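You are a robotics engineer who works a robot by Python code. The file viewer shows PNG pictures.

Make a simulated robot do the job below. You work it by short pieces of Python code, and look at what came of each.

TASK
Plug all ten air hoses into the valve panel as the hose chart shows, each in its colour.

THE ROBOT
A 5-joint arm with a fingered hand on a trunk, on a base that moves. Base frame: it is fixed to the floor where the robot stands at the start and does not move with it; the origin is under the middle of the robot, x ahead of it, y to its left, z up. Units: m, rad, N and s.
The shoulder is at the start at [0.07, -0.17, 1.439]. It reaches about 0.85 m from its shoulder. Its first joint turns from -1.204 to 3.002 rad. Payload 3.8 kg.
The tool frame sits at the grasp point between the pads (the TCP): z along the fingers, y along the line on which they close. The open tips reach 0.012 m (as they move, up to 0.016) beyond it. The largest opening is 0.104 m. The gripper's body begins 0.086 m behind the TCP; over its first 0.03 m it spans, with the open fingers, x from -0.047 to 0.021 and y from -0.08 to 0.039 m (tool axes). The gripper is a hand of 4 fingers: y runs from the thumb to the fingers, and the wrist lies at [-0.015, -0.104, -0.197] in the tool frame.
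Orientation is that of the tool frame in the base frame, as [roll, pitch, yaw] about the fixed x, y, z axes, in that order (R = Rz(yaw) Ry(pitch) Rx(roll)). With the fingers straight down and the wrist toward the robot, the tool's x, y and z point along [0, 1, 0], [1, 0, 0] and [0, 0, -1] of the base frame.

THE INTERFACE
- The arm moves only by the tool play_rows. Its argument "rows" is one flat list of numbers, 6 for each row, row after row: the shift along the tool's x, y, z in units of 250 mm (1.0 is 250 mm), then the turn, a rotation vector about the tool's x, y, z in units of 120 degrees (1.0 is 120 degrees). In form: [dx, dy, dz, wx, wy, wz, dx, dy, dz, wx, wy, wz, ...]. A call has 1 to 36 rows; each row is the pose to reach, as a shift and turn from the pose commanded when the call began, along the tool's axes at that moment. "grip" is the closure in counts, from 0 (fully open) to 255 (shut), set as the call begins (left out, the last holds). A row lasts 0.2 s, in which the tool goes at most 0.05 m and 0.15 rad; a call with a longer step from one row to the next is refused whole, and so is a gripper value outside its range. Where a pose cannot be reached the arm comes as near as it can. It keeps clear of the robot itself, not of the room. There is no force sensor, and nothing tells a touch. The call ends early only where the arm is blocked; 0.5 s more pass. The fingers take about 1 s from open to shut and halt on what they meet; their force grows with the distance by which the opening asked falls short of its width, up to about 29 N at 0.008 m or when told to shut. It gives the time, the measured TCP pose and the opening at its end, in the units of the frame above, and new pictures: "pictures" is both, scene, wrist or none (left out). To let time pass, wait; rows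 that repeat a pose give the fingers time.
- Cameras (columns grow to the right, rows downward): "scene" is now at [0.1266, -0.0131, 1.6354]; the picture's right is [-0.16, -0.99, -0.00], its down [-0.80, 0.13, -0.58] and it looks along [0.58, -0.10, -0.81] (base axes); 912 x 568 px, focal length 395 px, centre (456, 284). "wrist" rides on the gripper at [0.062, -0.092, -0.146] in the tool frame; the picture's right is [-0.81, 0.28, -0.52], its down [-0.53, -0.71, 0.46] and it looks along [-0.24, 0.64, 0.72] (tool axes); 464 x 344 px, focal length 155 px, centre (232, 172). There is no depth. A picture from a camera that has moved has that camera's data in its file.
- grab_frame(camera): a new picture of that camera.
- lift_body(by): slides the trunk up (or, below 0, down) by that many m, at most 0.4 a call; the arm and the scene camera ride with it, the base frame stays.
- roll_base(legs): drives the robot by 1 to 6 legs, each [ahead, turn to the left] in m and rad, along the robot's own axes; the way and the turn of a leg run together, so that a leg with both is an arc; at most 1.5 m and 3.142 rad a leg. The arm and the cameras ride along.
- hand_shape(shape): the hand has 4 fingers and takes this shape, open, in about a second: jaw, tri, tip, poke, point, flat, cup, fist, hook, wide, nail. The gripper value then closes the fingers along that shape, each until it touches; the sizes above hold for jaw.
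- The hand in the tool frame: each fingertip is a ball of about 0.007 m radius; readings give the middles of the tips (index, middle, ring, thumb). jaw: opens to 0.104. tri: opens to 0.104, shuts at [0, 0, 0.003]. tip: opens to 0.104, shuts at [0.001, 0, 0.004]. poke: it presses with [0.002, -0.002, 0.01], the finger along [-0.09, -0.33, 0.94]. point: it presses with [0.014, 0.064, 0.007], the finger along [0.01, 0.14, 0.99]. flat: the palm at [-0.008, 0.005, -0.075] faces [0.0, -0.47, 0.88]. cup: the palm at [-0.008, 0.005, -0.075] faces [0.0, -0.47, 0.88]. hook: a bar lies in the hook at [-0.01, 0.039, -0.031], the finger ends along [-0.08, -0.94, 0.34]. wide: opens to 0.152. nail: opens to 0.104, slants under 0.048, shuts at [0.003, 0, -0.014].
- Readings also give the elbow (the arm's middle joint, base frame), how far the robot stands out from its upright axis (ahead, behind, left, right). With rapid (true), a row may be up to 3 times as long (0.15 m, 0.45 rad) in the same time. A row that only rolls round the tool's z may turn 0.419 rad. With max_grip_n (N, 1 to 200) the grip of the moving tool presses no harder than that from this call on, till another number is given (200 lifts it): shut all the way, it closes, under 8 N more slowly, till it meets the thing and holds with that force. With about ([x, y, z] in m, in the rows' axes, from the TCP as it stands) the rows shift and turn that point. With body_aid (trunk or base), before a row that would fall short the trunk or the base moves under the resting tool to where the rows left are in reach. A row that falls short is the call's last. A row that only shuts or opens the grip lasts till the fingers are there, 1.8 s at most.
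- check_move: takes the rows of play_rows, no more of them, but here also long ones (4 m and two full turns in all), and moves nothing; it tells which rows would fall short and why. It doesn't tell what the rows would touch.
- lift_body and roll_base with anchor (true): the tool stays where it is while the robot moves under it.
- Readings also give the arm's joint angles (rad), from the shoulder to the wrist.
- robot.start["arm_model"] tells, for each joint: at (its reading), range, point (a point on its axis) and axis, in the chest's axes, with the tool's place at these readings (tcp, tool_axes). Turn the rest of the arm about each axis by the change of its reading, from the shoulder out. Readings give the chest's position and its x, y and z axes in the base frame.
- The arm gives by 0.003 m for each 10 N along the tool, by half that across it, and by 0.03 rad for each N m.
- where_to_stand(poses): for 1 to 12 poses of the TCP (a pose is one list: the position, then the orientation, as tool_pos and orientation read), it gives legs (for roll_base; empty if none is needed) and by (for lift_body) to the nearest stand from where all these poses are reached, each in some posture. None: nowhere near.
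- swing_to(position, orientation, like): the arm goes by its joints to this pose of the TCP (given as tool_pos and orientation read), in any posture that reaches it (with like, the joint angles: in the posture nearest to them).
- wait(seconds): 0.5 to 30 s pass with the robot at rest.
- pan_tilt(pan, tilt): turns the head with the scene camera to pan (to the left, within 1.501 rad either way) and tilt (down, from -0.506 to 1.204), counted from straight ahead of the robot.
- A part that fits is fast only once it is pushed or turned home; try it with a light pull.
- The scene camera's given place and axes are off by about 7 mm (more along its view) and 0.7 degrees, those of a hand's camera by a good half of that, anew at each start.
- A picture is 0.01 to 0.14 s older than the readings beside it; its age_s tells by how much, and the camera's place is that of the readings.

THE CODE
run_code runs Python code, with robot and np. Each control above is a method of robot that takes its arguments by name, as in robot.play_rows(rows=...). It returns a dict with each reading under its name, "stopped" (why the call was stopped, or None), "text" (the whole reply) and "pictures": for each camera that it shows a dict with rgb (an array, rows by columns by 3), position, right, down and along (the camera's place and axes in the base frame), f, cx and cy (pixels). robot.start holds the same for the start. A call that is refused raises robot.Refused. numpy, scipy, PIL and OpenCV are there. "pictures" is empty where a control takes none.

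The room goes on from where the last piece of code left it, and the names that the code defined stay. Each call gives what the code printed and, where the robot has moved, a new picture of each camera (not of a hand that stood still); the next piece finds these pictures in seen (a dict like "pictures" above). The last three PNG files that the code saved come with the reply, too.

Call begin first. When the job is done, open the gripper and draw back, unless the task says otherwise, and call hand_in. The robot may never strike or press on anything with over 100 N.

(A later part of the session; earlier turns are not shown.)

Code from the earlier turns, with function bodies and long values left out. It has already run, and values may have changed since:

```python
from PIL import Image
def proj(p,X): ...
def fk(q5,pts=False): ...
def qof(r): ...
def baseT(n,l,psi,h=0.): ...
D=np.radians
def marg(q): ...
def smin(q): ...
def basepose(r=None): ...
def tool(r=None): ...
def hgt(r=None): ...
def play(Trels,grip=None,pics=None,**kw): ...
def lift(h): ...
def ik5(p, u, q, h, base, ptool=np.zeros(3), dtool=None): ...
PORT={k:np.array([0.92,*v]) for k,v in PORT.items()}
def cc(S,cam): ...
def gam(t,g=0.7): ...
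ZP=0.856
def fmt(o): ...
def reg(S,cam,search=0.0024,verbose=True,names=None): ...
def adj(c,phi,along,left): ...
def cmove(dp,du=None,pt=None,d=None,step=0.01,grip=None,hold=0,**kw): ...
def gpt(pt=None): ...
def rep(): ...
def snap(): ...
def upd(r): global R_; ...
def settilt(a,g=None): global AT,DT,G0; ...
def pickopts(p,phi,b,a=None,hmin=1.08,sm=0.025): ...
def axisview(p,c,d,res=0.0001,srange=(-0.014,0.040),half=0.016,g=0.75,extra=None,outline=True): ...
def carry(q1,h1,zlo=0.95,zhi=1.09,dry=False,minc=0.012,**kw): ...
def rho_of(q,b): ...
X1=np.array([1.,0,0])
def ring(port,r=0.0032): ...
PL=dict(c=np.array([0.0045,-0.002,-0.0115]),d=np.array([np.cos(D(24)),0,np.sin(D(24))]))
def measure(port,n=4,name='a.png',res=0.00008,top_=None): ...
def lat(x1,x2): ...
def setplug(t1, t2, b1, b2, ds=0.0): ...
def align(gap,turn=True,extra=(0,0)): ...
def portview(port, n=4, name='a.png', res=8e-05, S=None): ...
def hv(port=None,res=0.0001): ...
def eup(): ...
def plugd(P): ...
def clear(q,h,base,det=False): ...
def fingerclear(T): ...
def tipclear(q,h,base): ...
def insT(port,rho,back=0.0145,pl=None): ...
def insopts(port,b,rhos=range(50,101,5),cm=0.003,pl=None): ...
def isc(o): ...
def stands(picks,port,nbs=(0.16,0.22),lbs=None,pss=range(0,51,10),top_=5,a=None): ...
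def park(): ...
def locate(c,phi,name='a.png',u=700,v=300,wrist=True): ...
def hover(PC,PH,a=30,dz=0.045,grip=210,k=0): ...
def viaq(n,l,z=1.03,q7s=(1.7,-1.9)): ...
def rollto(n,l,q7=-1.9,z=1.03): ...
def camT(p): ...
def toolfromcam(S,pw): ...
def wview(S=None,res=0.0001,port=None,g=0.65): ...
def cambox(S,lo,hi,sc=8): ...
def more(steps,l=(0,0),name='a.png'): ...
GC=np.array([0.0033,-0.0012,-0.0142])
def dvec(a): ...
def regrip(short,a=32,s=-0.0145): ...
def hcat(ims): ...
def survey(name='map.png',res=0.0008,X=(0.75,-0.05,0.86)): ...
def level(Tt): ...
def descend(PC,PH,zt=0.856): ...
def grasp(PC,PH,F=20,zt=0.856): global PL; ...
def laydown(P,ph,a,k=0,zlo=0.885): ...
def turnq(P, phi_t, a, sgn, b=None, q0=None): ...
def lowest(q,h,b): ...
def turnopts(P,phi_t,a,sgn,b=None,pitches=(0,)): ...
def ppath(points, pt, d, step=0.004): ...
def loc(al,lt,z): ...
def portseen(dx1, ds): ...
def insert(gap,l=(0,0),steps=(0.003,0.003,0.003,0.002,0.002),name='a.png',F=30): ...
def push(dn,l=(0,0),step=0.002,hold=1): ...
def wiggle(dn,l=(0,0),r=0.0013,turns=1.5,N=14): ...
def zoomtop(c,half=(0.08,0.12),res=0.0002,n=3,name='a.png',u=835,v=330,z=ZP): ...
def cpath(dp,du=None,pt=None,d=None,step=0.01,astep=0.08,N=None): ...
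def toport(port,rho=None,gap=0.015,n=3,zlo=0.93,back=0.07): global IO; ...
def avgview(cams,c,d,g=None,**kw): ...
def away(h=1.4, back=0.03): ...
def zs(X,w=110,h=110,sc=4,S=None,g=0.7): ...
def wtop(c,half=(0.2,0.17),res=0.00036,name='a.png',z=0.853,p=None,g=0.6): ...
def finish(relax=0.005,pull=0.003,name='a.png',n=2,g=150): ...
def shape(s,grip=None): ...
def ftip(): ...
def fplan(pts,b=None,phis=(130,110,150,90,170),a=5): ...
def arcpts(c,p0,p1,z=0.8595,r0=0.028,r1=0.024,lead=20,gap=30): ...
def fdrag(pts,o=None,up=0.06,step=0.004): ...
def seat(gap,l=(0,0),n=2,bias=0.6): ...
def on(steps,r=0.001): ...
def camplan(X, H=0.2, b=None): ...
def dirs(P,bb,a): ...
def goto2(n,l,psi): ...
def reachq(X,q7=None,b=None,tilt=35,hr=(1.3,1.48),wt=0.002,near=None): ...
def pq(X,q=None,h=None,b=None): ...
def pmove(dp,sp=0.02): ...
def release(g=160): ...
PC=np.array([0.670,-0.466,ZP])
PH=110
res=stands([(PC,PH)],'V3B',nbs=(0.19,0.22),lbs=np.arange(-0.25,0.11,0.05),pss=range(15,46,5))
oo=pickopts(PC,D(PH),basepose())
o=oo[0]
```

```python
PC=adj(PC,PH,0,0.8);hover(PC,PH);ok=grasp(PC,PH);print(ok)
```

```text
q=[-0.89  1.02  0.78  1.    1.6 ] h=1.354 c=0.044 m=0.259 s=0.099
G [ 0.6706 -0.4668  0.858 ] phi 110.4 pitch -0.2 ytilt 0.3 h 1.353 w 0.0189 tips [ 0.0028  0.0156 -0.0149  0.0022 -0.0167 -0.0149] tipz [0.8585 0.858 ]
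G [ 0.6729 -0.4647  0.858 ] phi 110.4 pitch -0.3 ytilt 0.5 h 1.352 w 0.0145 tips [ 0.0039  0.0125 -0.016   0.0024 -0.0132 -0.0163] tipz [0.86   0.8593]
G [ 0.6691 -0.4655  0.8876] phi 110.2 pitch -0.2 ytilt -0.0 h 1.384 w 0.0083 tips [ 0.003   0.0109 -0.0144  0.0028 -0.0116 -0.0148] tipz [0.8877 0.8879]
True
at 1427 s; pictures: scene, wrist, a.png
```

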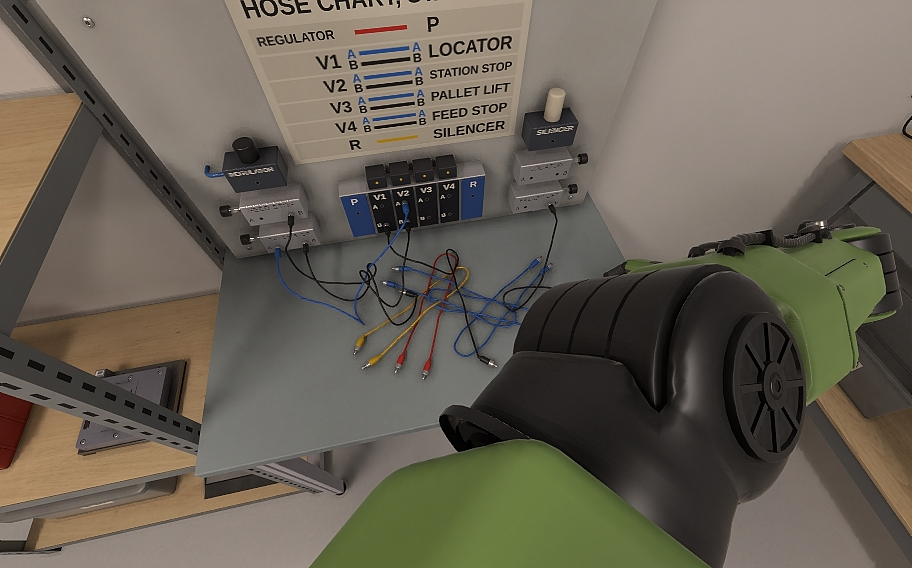

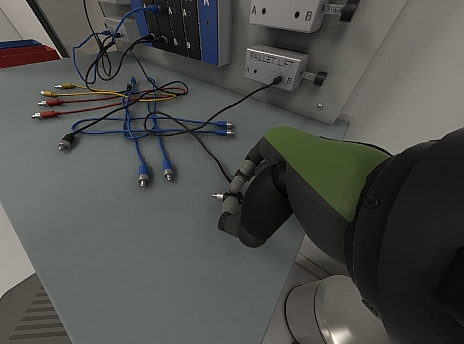

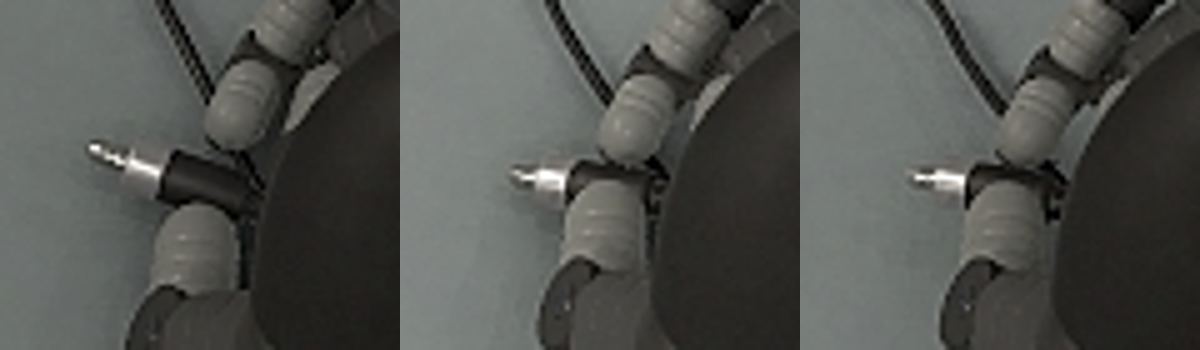

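```python
for P in[(0.60,-0.46),(0.62,-0.46),(0.60,-0.43)]: print(P,dirs(P,basepose(),30))
```

```text
(0.6, -0.46) [100, 110, 120]
(0.62, -0.46) [100, 110, 120]
(0.6, -0.43) [100, 110, 120]
at 1427 s; pictures: none, as the robot has not moved
```

```python
laydown((0.60,-0.45),120,30,zlo=0.88);lift(1.48);wtop((0.62,-0.43),half=(0.07,0.08),res=0.0002,z=ZP)
```

```text
G [ 0.6001 -0.449   0.8616] phi 120.0 pitch -0.1 ytilt -0.1 h 1.369 w 0.0085 tips [ 0.003   0.0109 -0.0144  0.0027 -0.0098 -0.0158] tipz [0.8617 0.8628]
at 1434 s; pictures: scene, wrist, a.png
```

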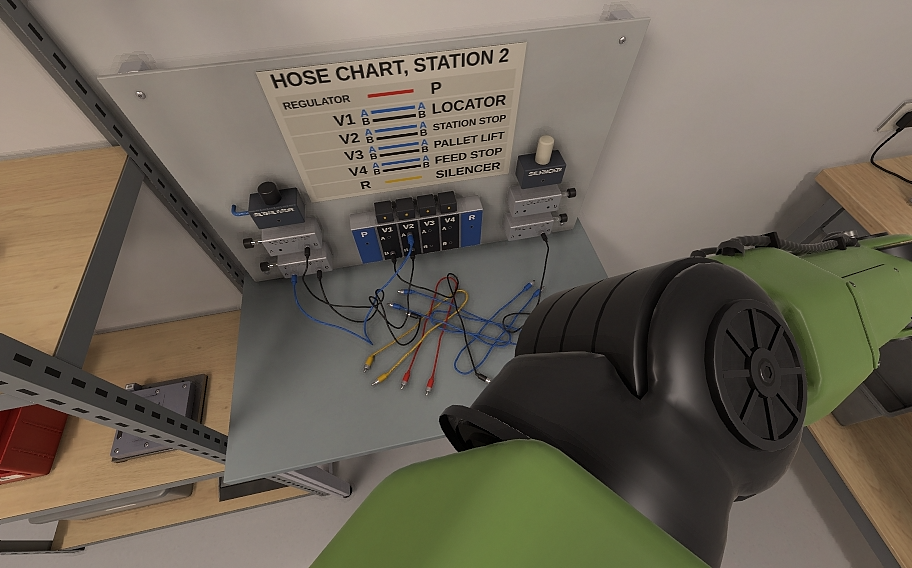

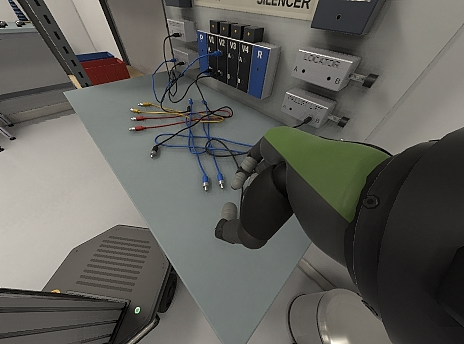

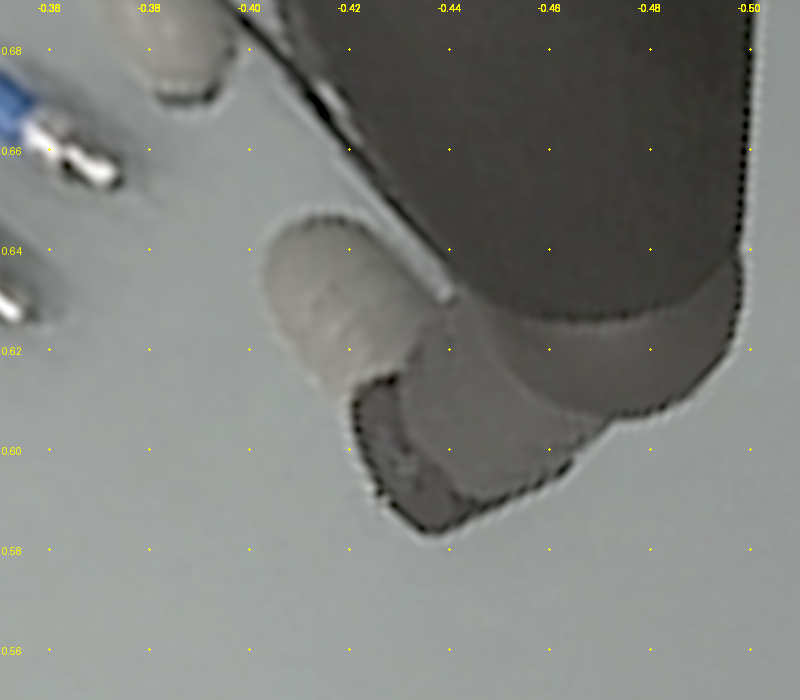

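```python
pmove([0.05,-0.05,-0.02]);wtop((0.62,-0.44),half=(0.07,0.08),res=0.0002,z=ZP)
```

```text
at 1435 s; pictures: scene, wrist, a.png
```

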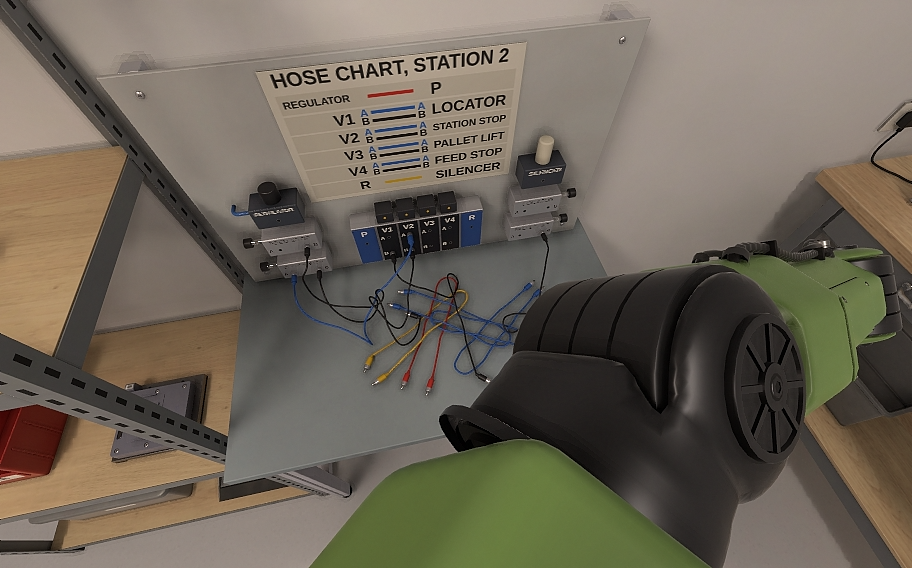

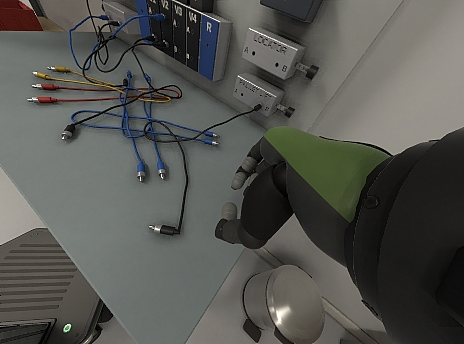

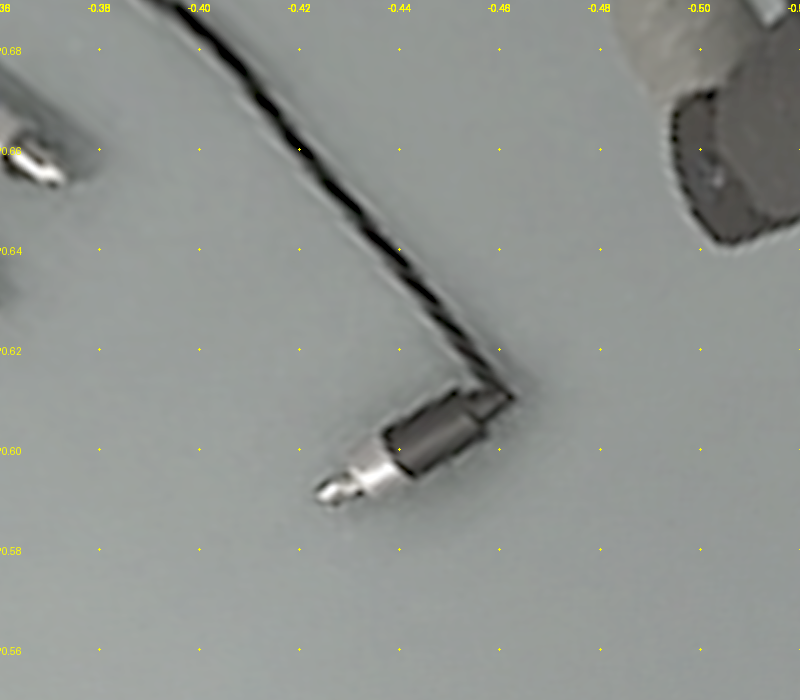

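```python
PC=np.array([0.6036,-0.448,ZP]);PH=117;hover(PC,PH);ok=grasp(PC,PH);print(ok);shutil=__import__('shutil');shutil.copy('a.png','b.png')
if ok and R_['width']<0.0076:
    rollto(0.73,-0.2,q7=-1.85,z=1.05);toport('V3B',rho=75)
```

```text
q=[-0.99  0.96  0.92  0.98  1.43] h=1.373 c=0.044 m=0.159 s=0.103
G [ 0.6032 -0.4499  0.8571] phi 117.0 pitch -0.1 ytilt -0.0 h 1.371 w 0.0207 tips [ 0.003   0.018  -0.0138  0.0028 -0.019  -0.0142] tipz [0.8566 0.8569]
G [ 0.6064 -0.4489  0.8585] phi 117.1 pitch -0.2 ytilt 0.0 h 1.371 w 0.0130 tips [ 0.0024  0.0137 -0.0132  0.003  -0.0128 -0.0149] tipz [0.8573 0.859 ]
G [ 0.6041 -0.4494  0.8876] phi 117.0 pitch -0.1 ytilt -0.4 h 1.403 w 0.0062 tips [ 0.0034  0.0108 -0.0123  0.0028 -0.0122 -0.015 ] tipz [0.886  0.8882]
True
via [-1.05  1.6   2.1  -0.5   0.  ] h 1.47 [ 0.722  -0.1879  1.039 ] tilt 30
rho=75 q=[-0.85  1.84  1.65  0.15 -1.74] h=1.26 c=0.021 fc=0.032 vis=5.082 m=0.303 s=0.106
rho 88
tip gap 16.4 mm; port at x1 0.7 x2 1.2; dir [ 1.     -0.0018  0.0014] e [-0.547  -0.8371] [-0.971   0.2392] reg shift [-1.2 -0.1  0.6] w 0.0037
at 1466 s; pictures: scene, wrist, b.png, a.png
```

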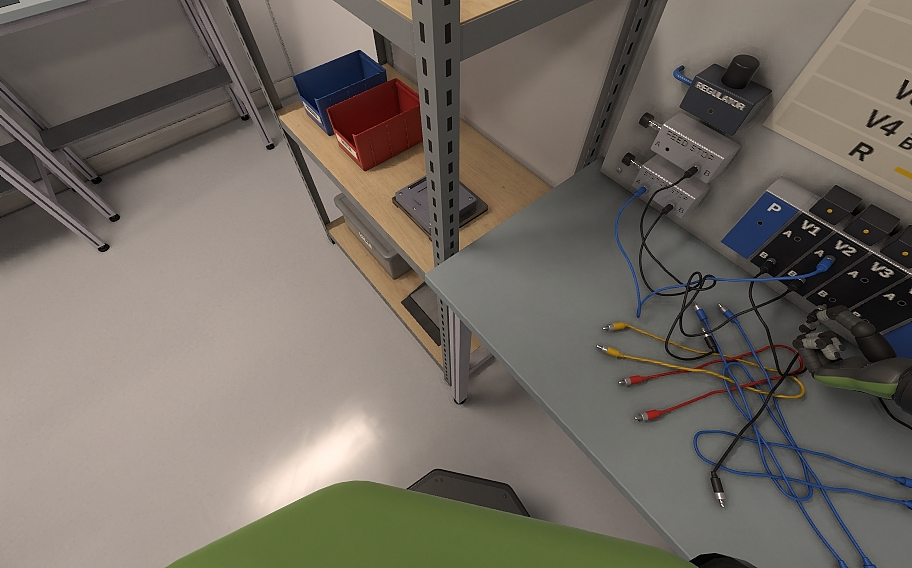

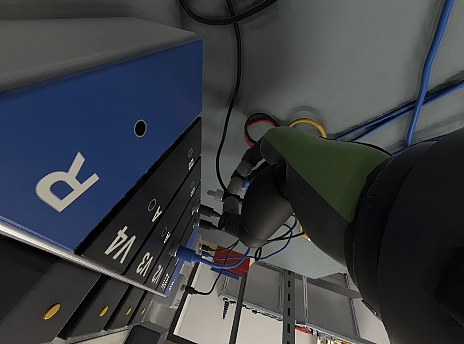

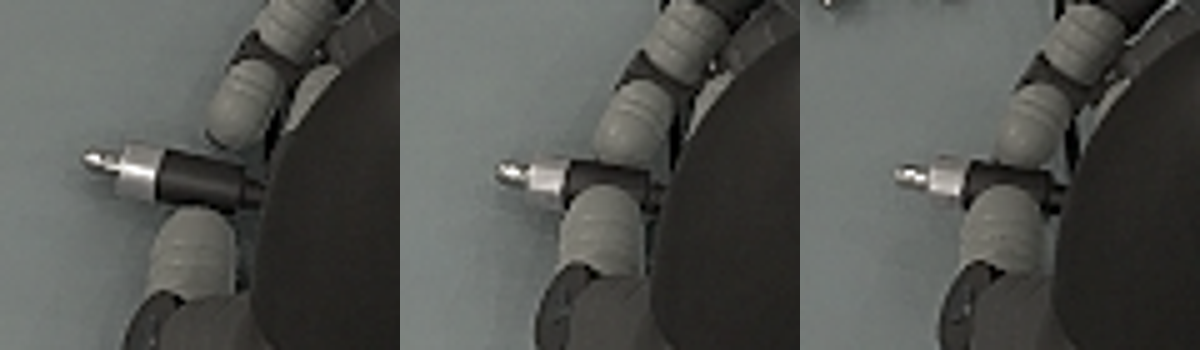

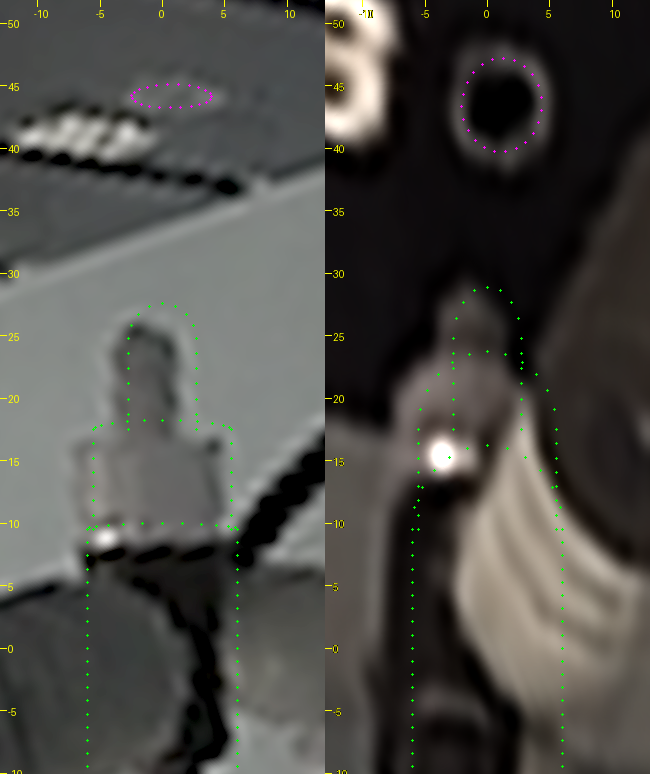

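```python
S=snap();a=zs(gpt()+[-0.02,-0.02,-0.02],50,50,8,S,g=0.6);b_=gam(np.array(Image.fromarray(S['wrist']['rgb'][100:260,180:300]).resize((600,800),Image.BICUBIC)).astype(float),0.5);hcat([a,b_]).save('a.png')
```

```text
at 1466 s; pictures: a.png
```

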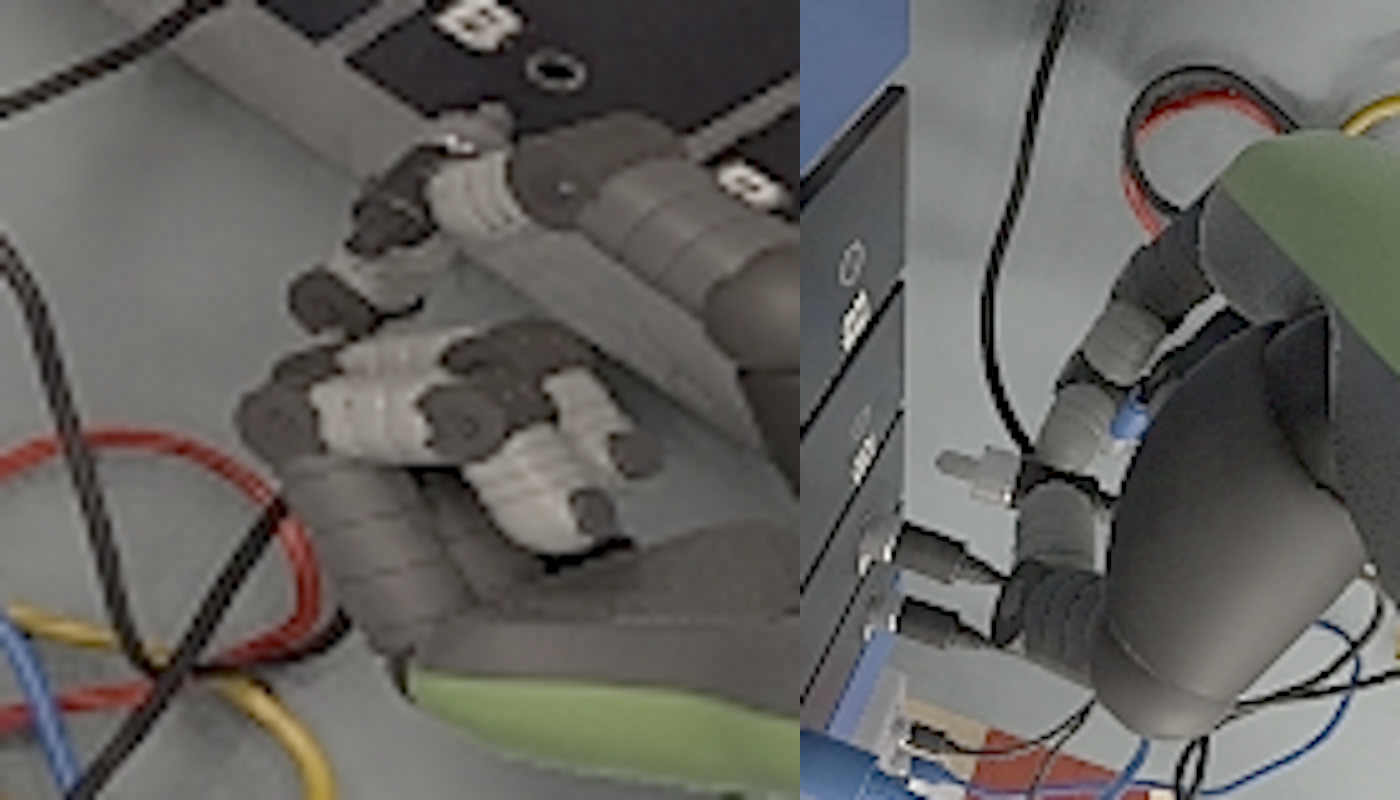

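```python
setplug(-1.4,-1.1,-0.6,-2.4,-1.7);align(0.003);print('rho %.0f'%rho_of(qof(R_),basepose()),clear(qof(R_),hgt(),basepose(),True));measure('V3B',3)
```

```text
plug in hand [ 0.0011 -0.0014 -0.0093] a 21.1 b -4.4
move [15.1 -2.6 -0.9]
rho 81 (0.0233, 'valve', 0)
tip gap 1.8 mm; port at x1 -2.4 x2 -2.0; dir [ 1.      0.0054 -0.0024] e [-0.6321 -0.7749] [-0.9672  0.254 ] reg shift [ 0.5  1.1 -0.6] w 0.0035
at 1471 s; pictures: scene, wrist, a.png
```

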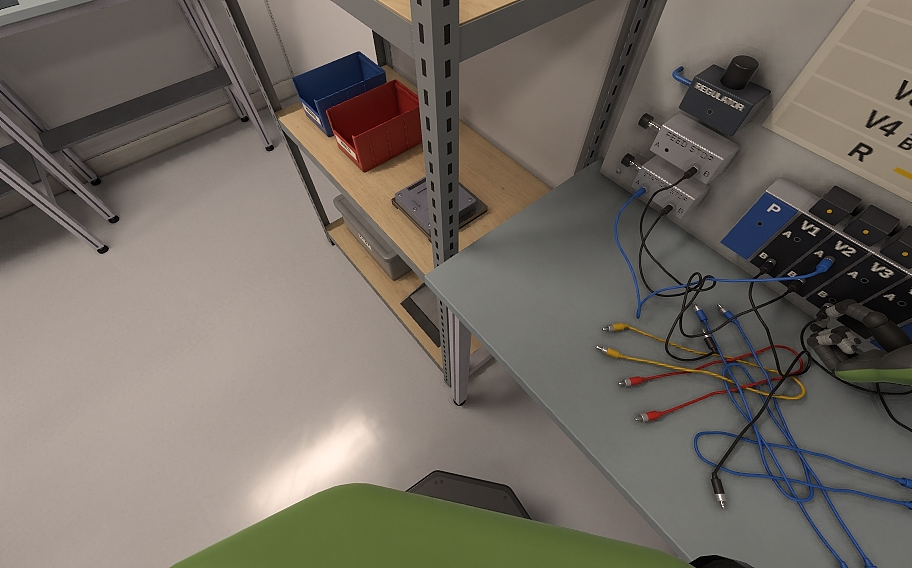

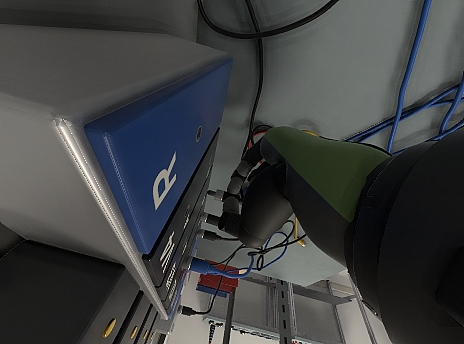

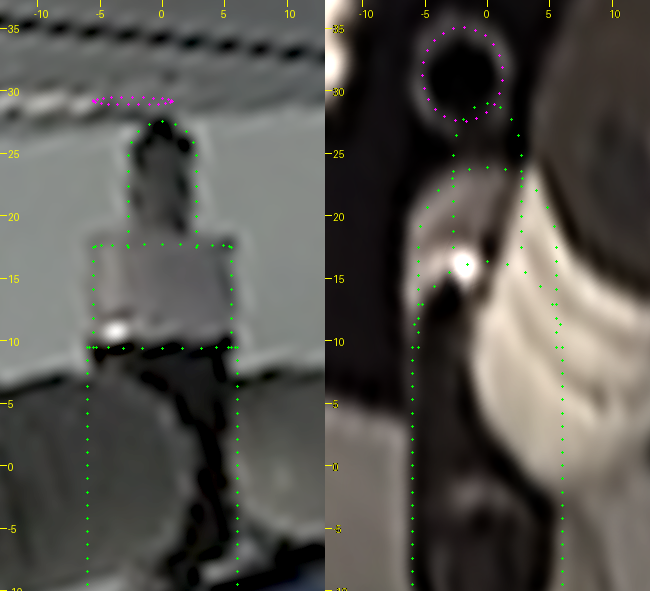

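```python
push(0.0,(-2.0,-1.6));measure('V3B',3)
```

```text
push 0.0 -> tip [-1.9 -1.6  0.4] w 0.0035
tip gap 1.7 mm; port at x1 -1.1 x2 -0.6; dir [ 1.      0.0043 -0.002 ] e [-0.6331 -0.774 ] [-0.9681  0.2505] reg shift [ 0.1  0.7 -1.2] w 0.0035
at 1474 s; pictures: scene, wrist, a.png
```

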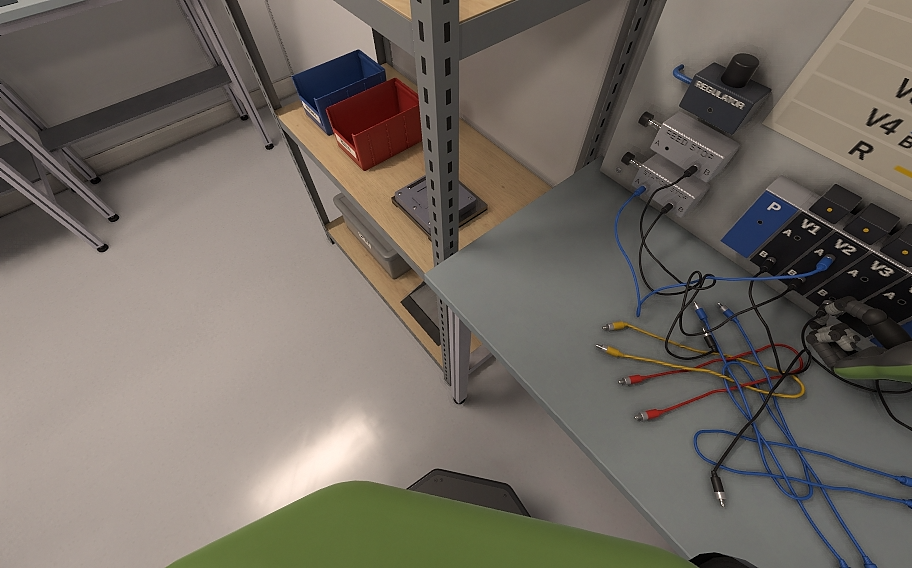

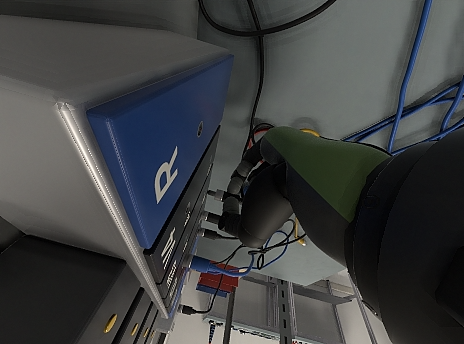

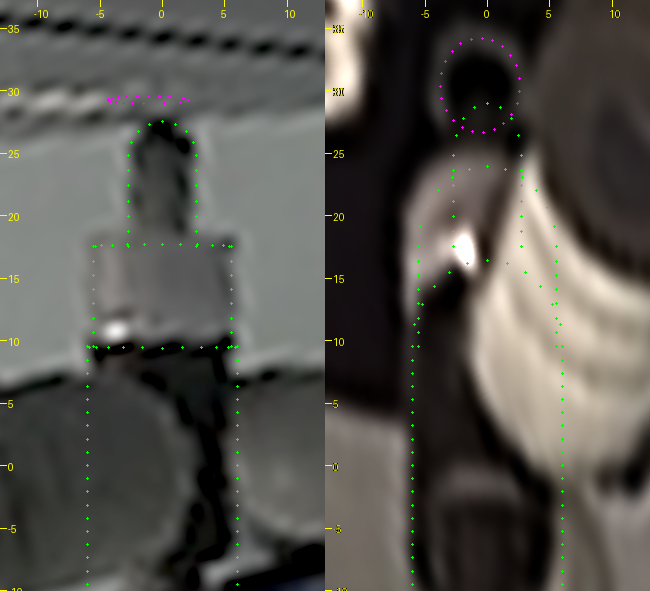

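```python
seat(0.002,(-0.7,0),3,bias=0.5)
```

```text
push 2.5 -> tip [-0.4  0.1  0.9] w 0.0035
wiggle 3.5 -> tip [4.5 0.5 1.8] w 0.0
wiggle 3.0 -> tip [ 7.  -1.1  1.1] w 0.0
wiggle 3.0 -> tip [ 9.3 -0.9  1. ] w 0.0
(0.0181, 'valve', 7) rho 78
at 1489 s; pictures: scene, wrist, a.png
```

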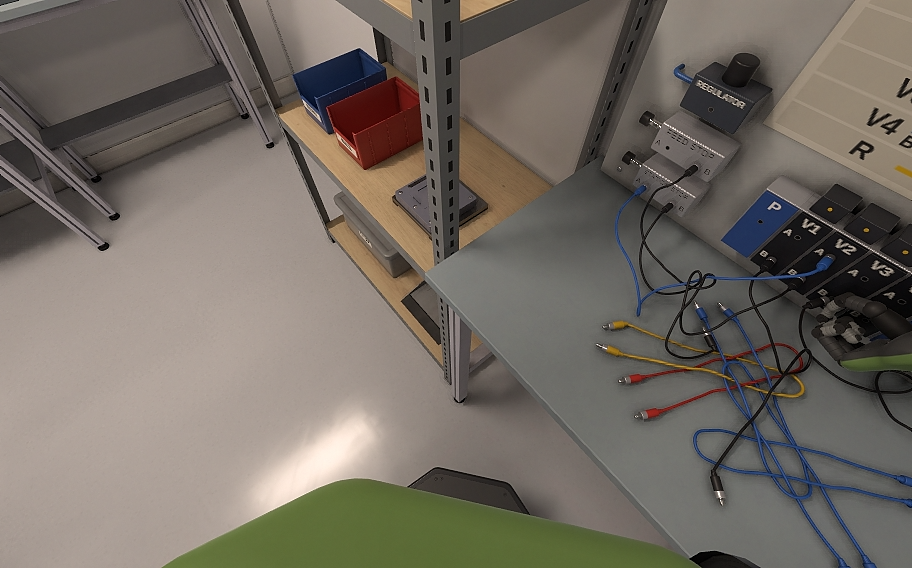

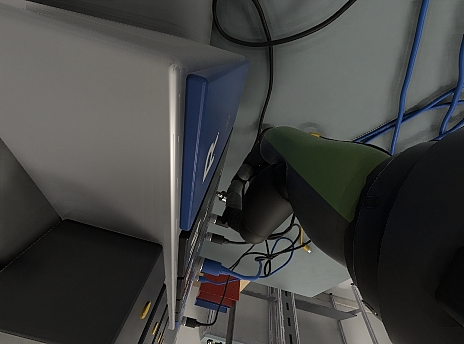

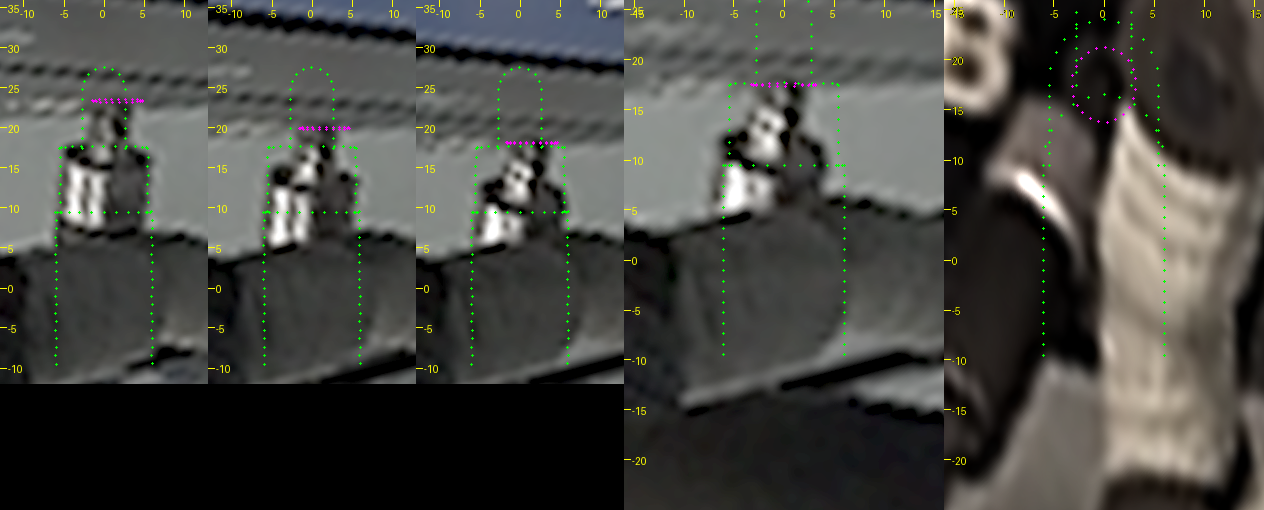

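```python
play([np.eye(4)],grip=205);rep();portview('V3B',3,res=0.0001);S=snap();Image.fromarray(zs(PORT['V3B']-[0.02,0,0],30,30,12,S,g=0.55)).save('b.png')
```

```text
G [ 0.898  -0.1301  0.9453] phi 7.7 pitch -6.1 ytilt -77.0 h 1.261 w 0.0201 tips [ 0.0031  0.0175 -0.0143  0.0029 -0.0181 -0.0149] tipz [0.9271 0.9619]
at 1493 s; pictures: scene, wrist, a.png, b.png
```

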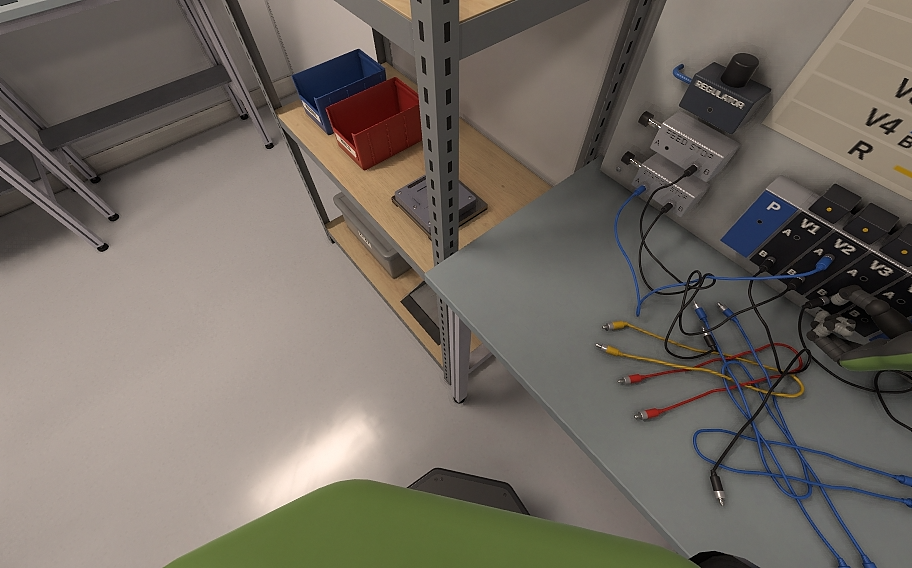

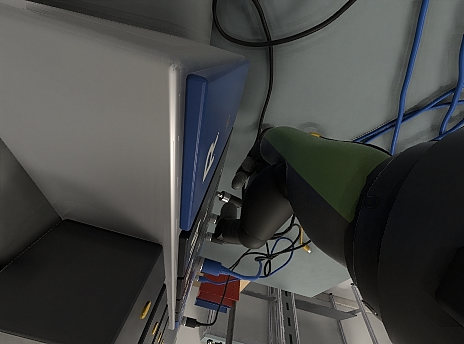

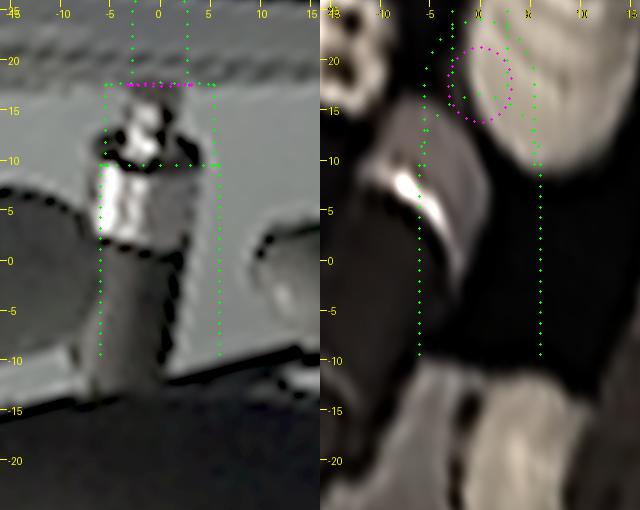

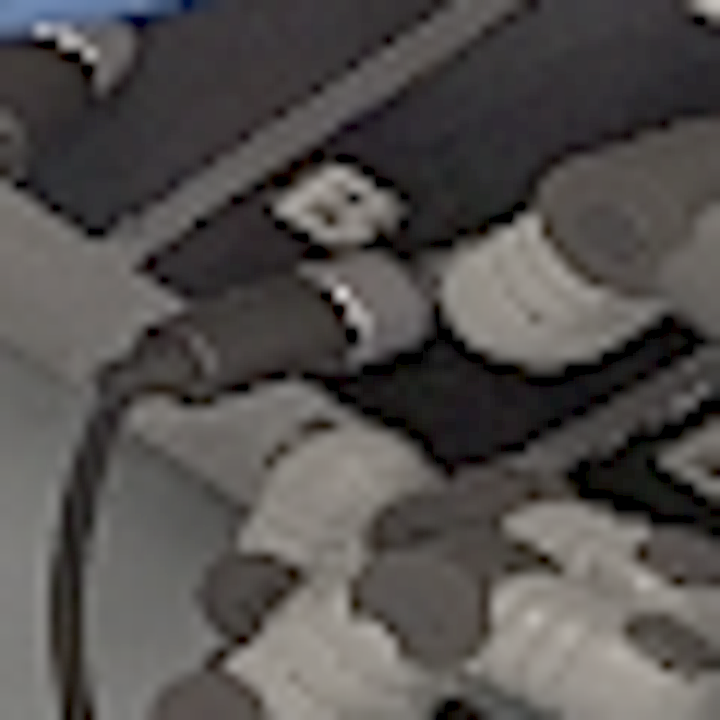

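```python
S=snap();pw=reg(S,'wrist',verbose=False);ps=reg(S,'scene',verbose=False);c0=PORT['V3B']-[0.0175,0,0]
def rpt(p,x,s):
    v=c0+0.015*X1-p['position'];v/=np.linalg.norm(v);e=np.cross(v,X1);e/=np.linalg.norm(e);return c0+s*1e-3*X1+x*1e-3*e
p=cc(S,'scene');u0,v0=proj(p,PORT['V3B']-[0.02,0,0]).astype(int)
def sray(x,y):
    u=u0-30+(x+0.5)/12-0.5;v=v0-30+(y+0.5)/12-0.5;d=ps['along']+ps['right']*(u-ps['cx'])/ps['f']+ps['down']*(v-ps['cy'])/ps['f'];return d/np.linalg.norm(d)
nw=np.cross(rpt(pw,-0.6,15)-pw['position'],rpt(pw,-3.7,-12)-pw['position']);nw/=np.linalg.norm(nw)
ns=np.cross(sray(385,298),sray(120,375));ns/=np.linalg.norm(ns)
d=np.cross(nw,ns);d/=np.linalg.norm(d);d*=np.sign(d[0])
r=rpt(pw,-2.4,1.8)-pw['position'];t=((ps['position']-pw['position'])@ns)/(r@ns);Bd=pw['position']+t*r;Cp=Bd-0.0095*d
print('dir',d,'centre-port',np.round((Cp-PORT['V3B'])*1e3,1),'tip-port',np.round((Cp+0.0275*d-PORT['V3B'])*1e3,1))
hcat([axisview(pw,Cp,d,res=0.0001,g=0.6)[0],axisview(ps,Cp,d,res=0.0001,g=0.5)[0]]).save('a.png');print(GC,gpt(GC)-PORT['V3B'])
```

```text
dir [ 0.8488 -0.4463  0.2834] centre-port [-24.3  12.9  -7.4] tip-port [-1.   0.6  0.4]
[ 0.0033 -0.0012 -0.0142] [-0.0178 -0.0063  0.0019]
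at 1493 s; pictures: a.png
```

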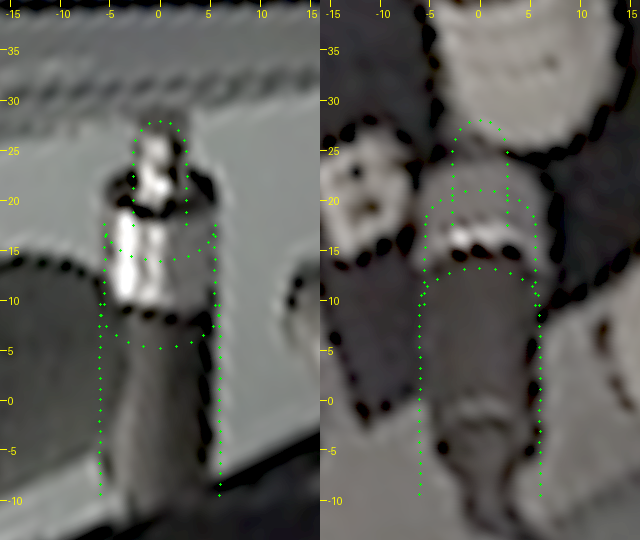

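```python
Cp2=Cp+0.003*d;b=basepose();dv=dvec(27)
q,e=ik5(Cp2,d,qof(R_),hgt(),b,GC,dv);print(np.round(q,2),e,marg(q),smin(q),'rho %.0f'%rho_of(q,b),clear(q,hgt(),b,True),tipclear(q,hgt(),b))
for hh in (-0.04,-0.02,0.02,0.04,0.06):
    q,e=ik5(Cp2,d,qof(R_),hgt()+hh,b,GC,dv);T=baseT(*b,hgt()+hh)@fk(q);print(hh,np.round(q,2),round(e,5),round(marg(q),2),round(smin(q),3),'y',np.round(T[:3,1],2),clear(q,hgt()+hh,b,True))
print(tool()[:3,1])
```

```text
[-1.15  2.29  1.97 -0.89 -1.02] 2.0461741028455138e-10 0.00030576051043396113 0.033620035177648215 rho 64 (0.0442, 'plug', 7) -0.006225896434998599
-0.04 [-0.38  1.1   1.98 -0.61 -2.22] 0.0 0.54 0.007 y [ 0.27 -0.1  -0.96] (0.0341, 'table', 6)
-0.02 [-1.07  2.22  2.01 -0.88 -1.1 ] 0.0 0.08 0.038 y [ 0.08 -0.41 -0.91] (0.0458, 'plug', 7)
0.02 [-1.23  2.35  1.93 -0.89 -0.94] 0.0 -0.08 0.028 y [ 0.06 -0.45 -0.89] (0.0429, 'plug', 7)
0.04 [-1.31  2.41  1.88 -0.89 -0.88] 0.0 -0.15 0.023 y [ 0.05 -0.47 -0.88] (0.0419, 'plug', 7)
0.06 [-1.38  2.45  1.83 -0.89 -0.81] 0.0 -0.23 0.017 y [ 0.04 -0.48 -0.88] (0.0411, 'plug', 7)
[-0.0758 -0.2123 -0.9743]
at 1493 s; pictures: none, as the robot has not moved
```

```python
play([np.eye(4)],grip=190);print(R_['width'],R_['fingertips'][0],R_['fingertips'][3])
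tgt=Cp2+[0,0.001,0];dv=PL['d'].copy();e=tgt-gpt(GC);print(e)
cmove([e[0],0,e[2]],None,GC,dv,step=0.003);cmove([0,e[1],0],None,GC,dv,step=0.003);print((gpt(GC)-tgt)*1e3,'rho %.0f'%rho_of(qof(R_),basepose()))
S=snap();pw=reg(S,'wrist',verbose=False);ps=reg(S,'scene',verbose=False)
hcat([axisview(pw,Cp2,d,res=0.0001,g=0.6,half=0.02)[0],axisview(ps,Cp2,d,res=0.0001,g=0.5,half=0.02)[0],zs(PORT['V3B']-[0.02,0,0],27,27,10,S,g=0.55)]).save('a.png')
```

```text
0.0258 [0.003, 0.02, -0.0136] [0.0025, -0.0211, -0.0143]
[-0.0039  0.0188 -0.0084]
[ 0.9284 -0.8021 -0.0778] rho 72
at 1497 s; pictures: scene, wrist, a.png
```

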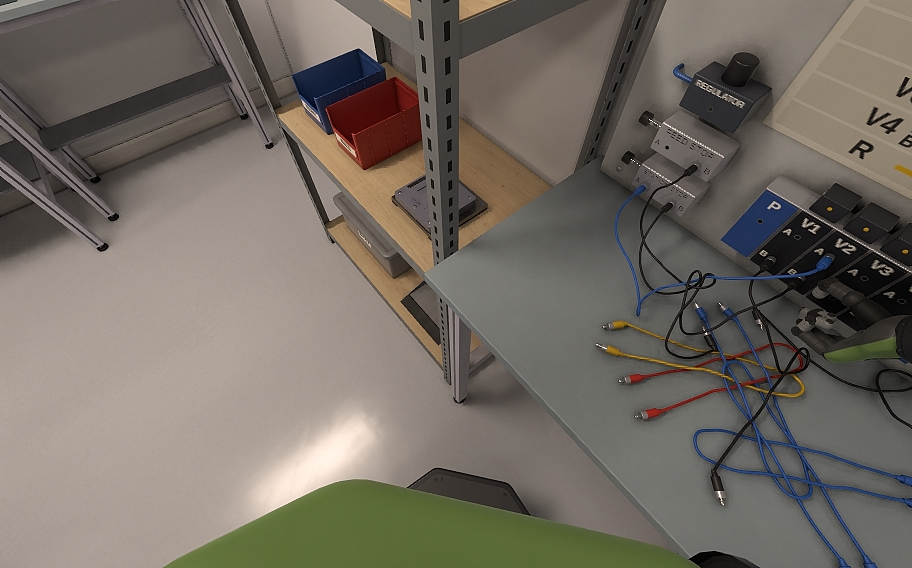

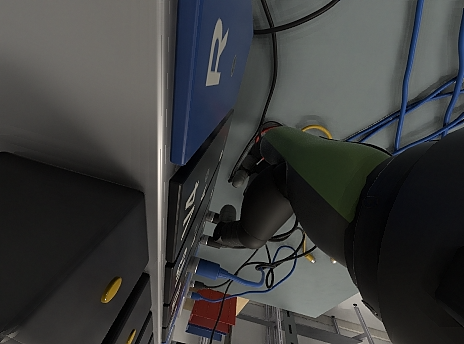

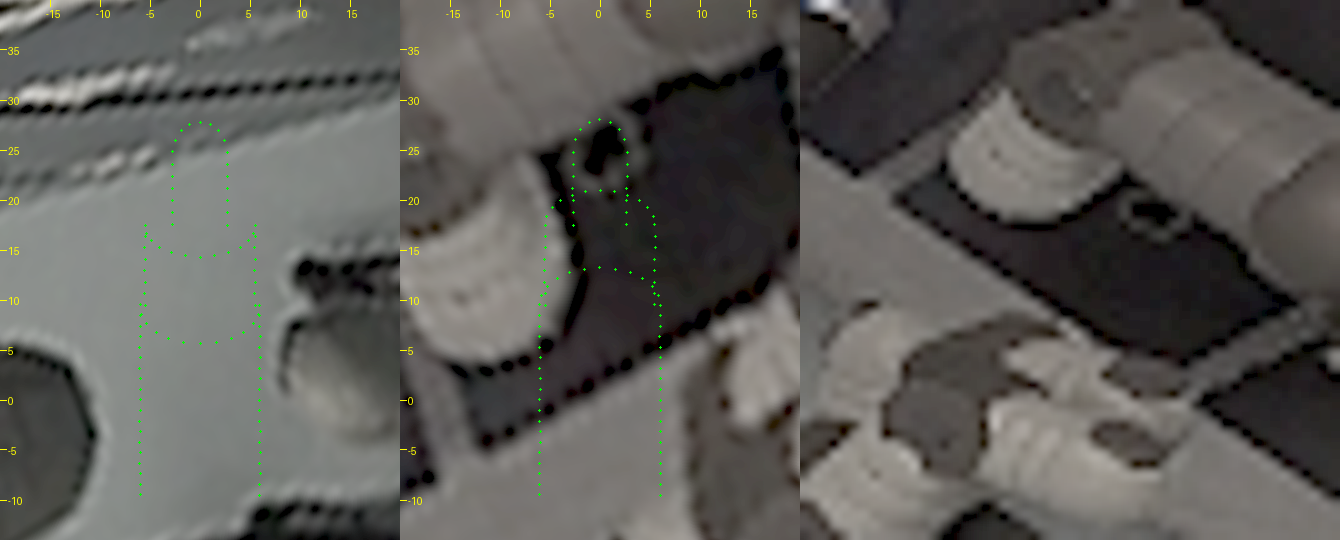

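```python
cmove([-0.03,-0.01,0.01],step=0.006);cmove([-0.03,-0.01,0.005],step=0.008);play([np.eye(4)],grip=210);print(clear(qof(R_),hgt(),basepose(),True));lift(1.45)
zoomtop((0.80,-0.17),half=(0.15,0.22),res=0.00036,u=456,v=330)
```

```text
Traceback (most recent call last):
  File "code211", line 1, in <module>
    cmove([-0.03,-0.01,0.01],step=0.006);cmove([-0.03,-0.01,0.005],step=0.008);play([np.eye(4)],grip=210);print(clear(qof(R_),hgt(),basepose(),True));lift(1.45)
                                         ~~~~~^^^^^^^^^^^^^^^^^^^^^^^^^^^^^^^^
  File "code24", line 17, in cmove
    rel,qs=cpath(dp,du,pt,d,step);return play(rel+[rel[-1]]*hold,grip=grip,**kw)
           ~~~~~^^^^^^^^^^^^^^^^^
  File "code114", line 3, in cpath
    rel,qs=_cpath0(dp,du,pt,d,step,astep,N)
           ~~~~~~~^^^^^^^^^^^^^^^^^^^^^^^^^
  File "code24", line 13, in cpath
    assert e<1e-4 and marg(q)>0.026,('ik',e,q)
           ^^^^^^^^^^^^^^^^^^^^^^^^
AssertionError: ('ik', np.float64(0.003185513227957764), array([-0.5719,  1.1993,  1.5624,  0.6787, -1.8418]))
at 1498 s; pictures: scene, wrist
```

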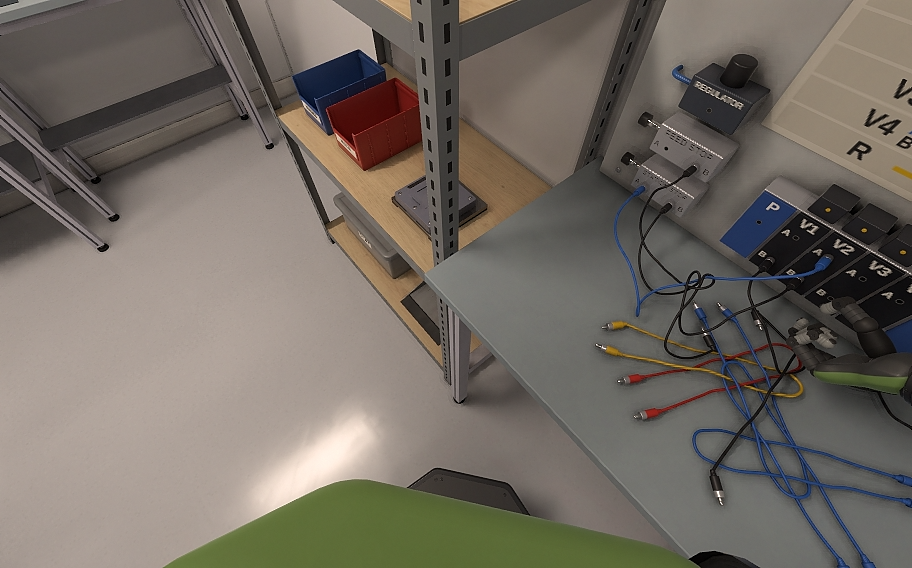

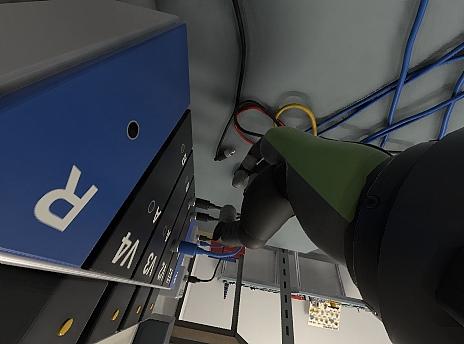

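```python
pmove([-0.04,-0.01,0.02]);play([np.eye(4)],grip=210);print(clear(qof(R_),hgt(),basepose(),True));lift(1.47)
zoomtop((0.80,-0.17),half=(0.15,0.22),res=0.00036,u=456,v=330)
```

```text
(0.018, 'rcyl', 1)
at 1507 s; pictures: scene, wrist, a.png
```

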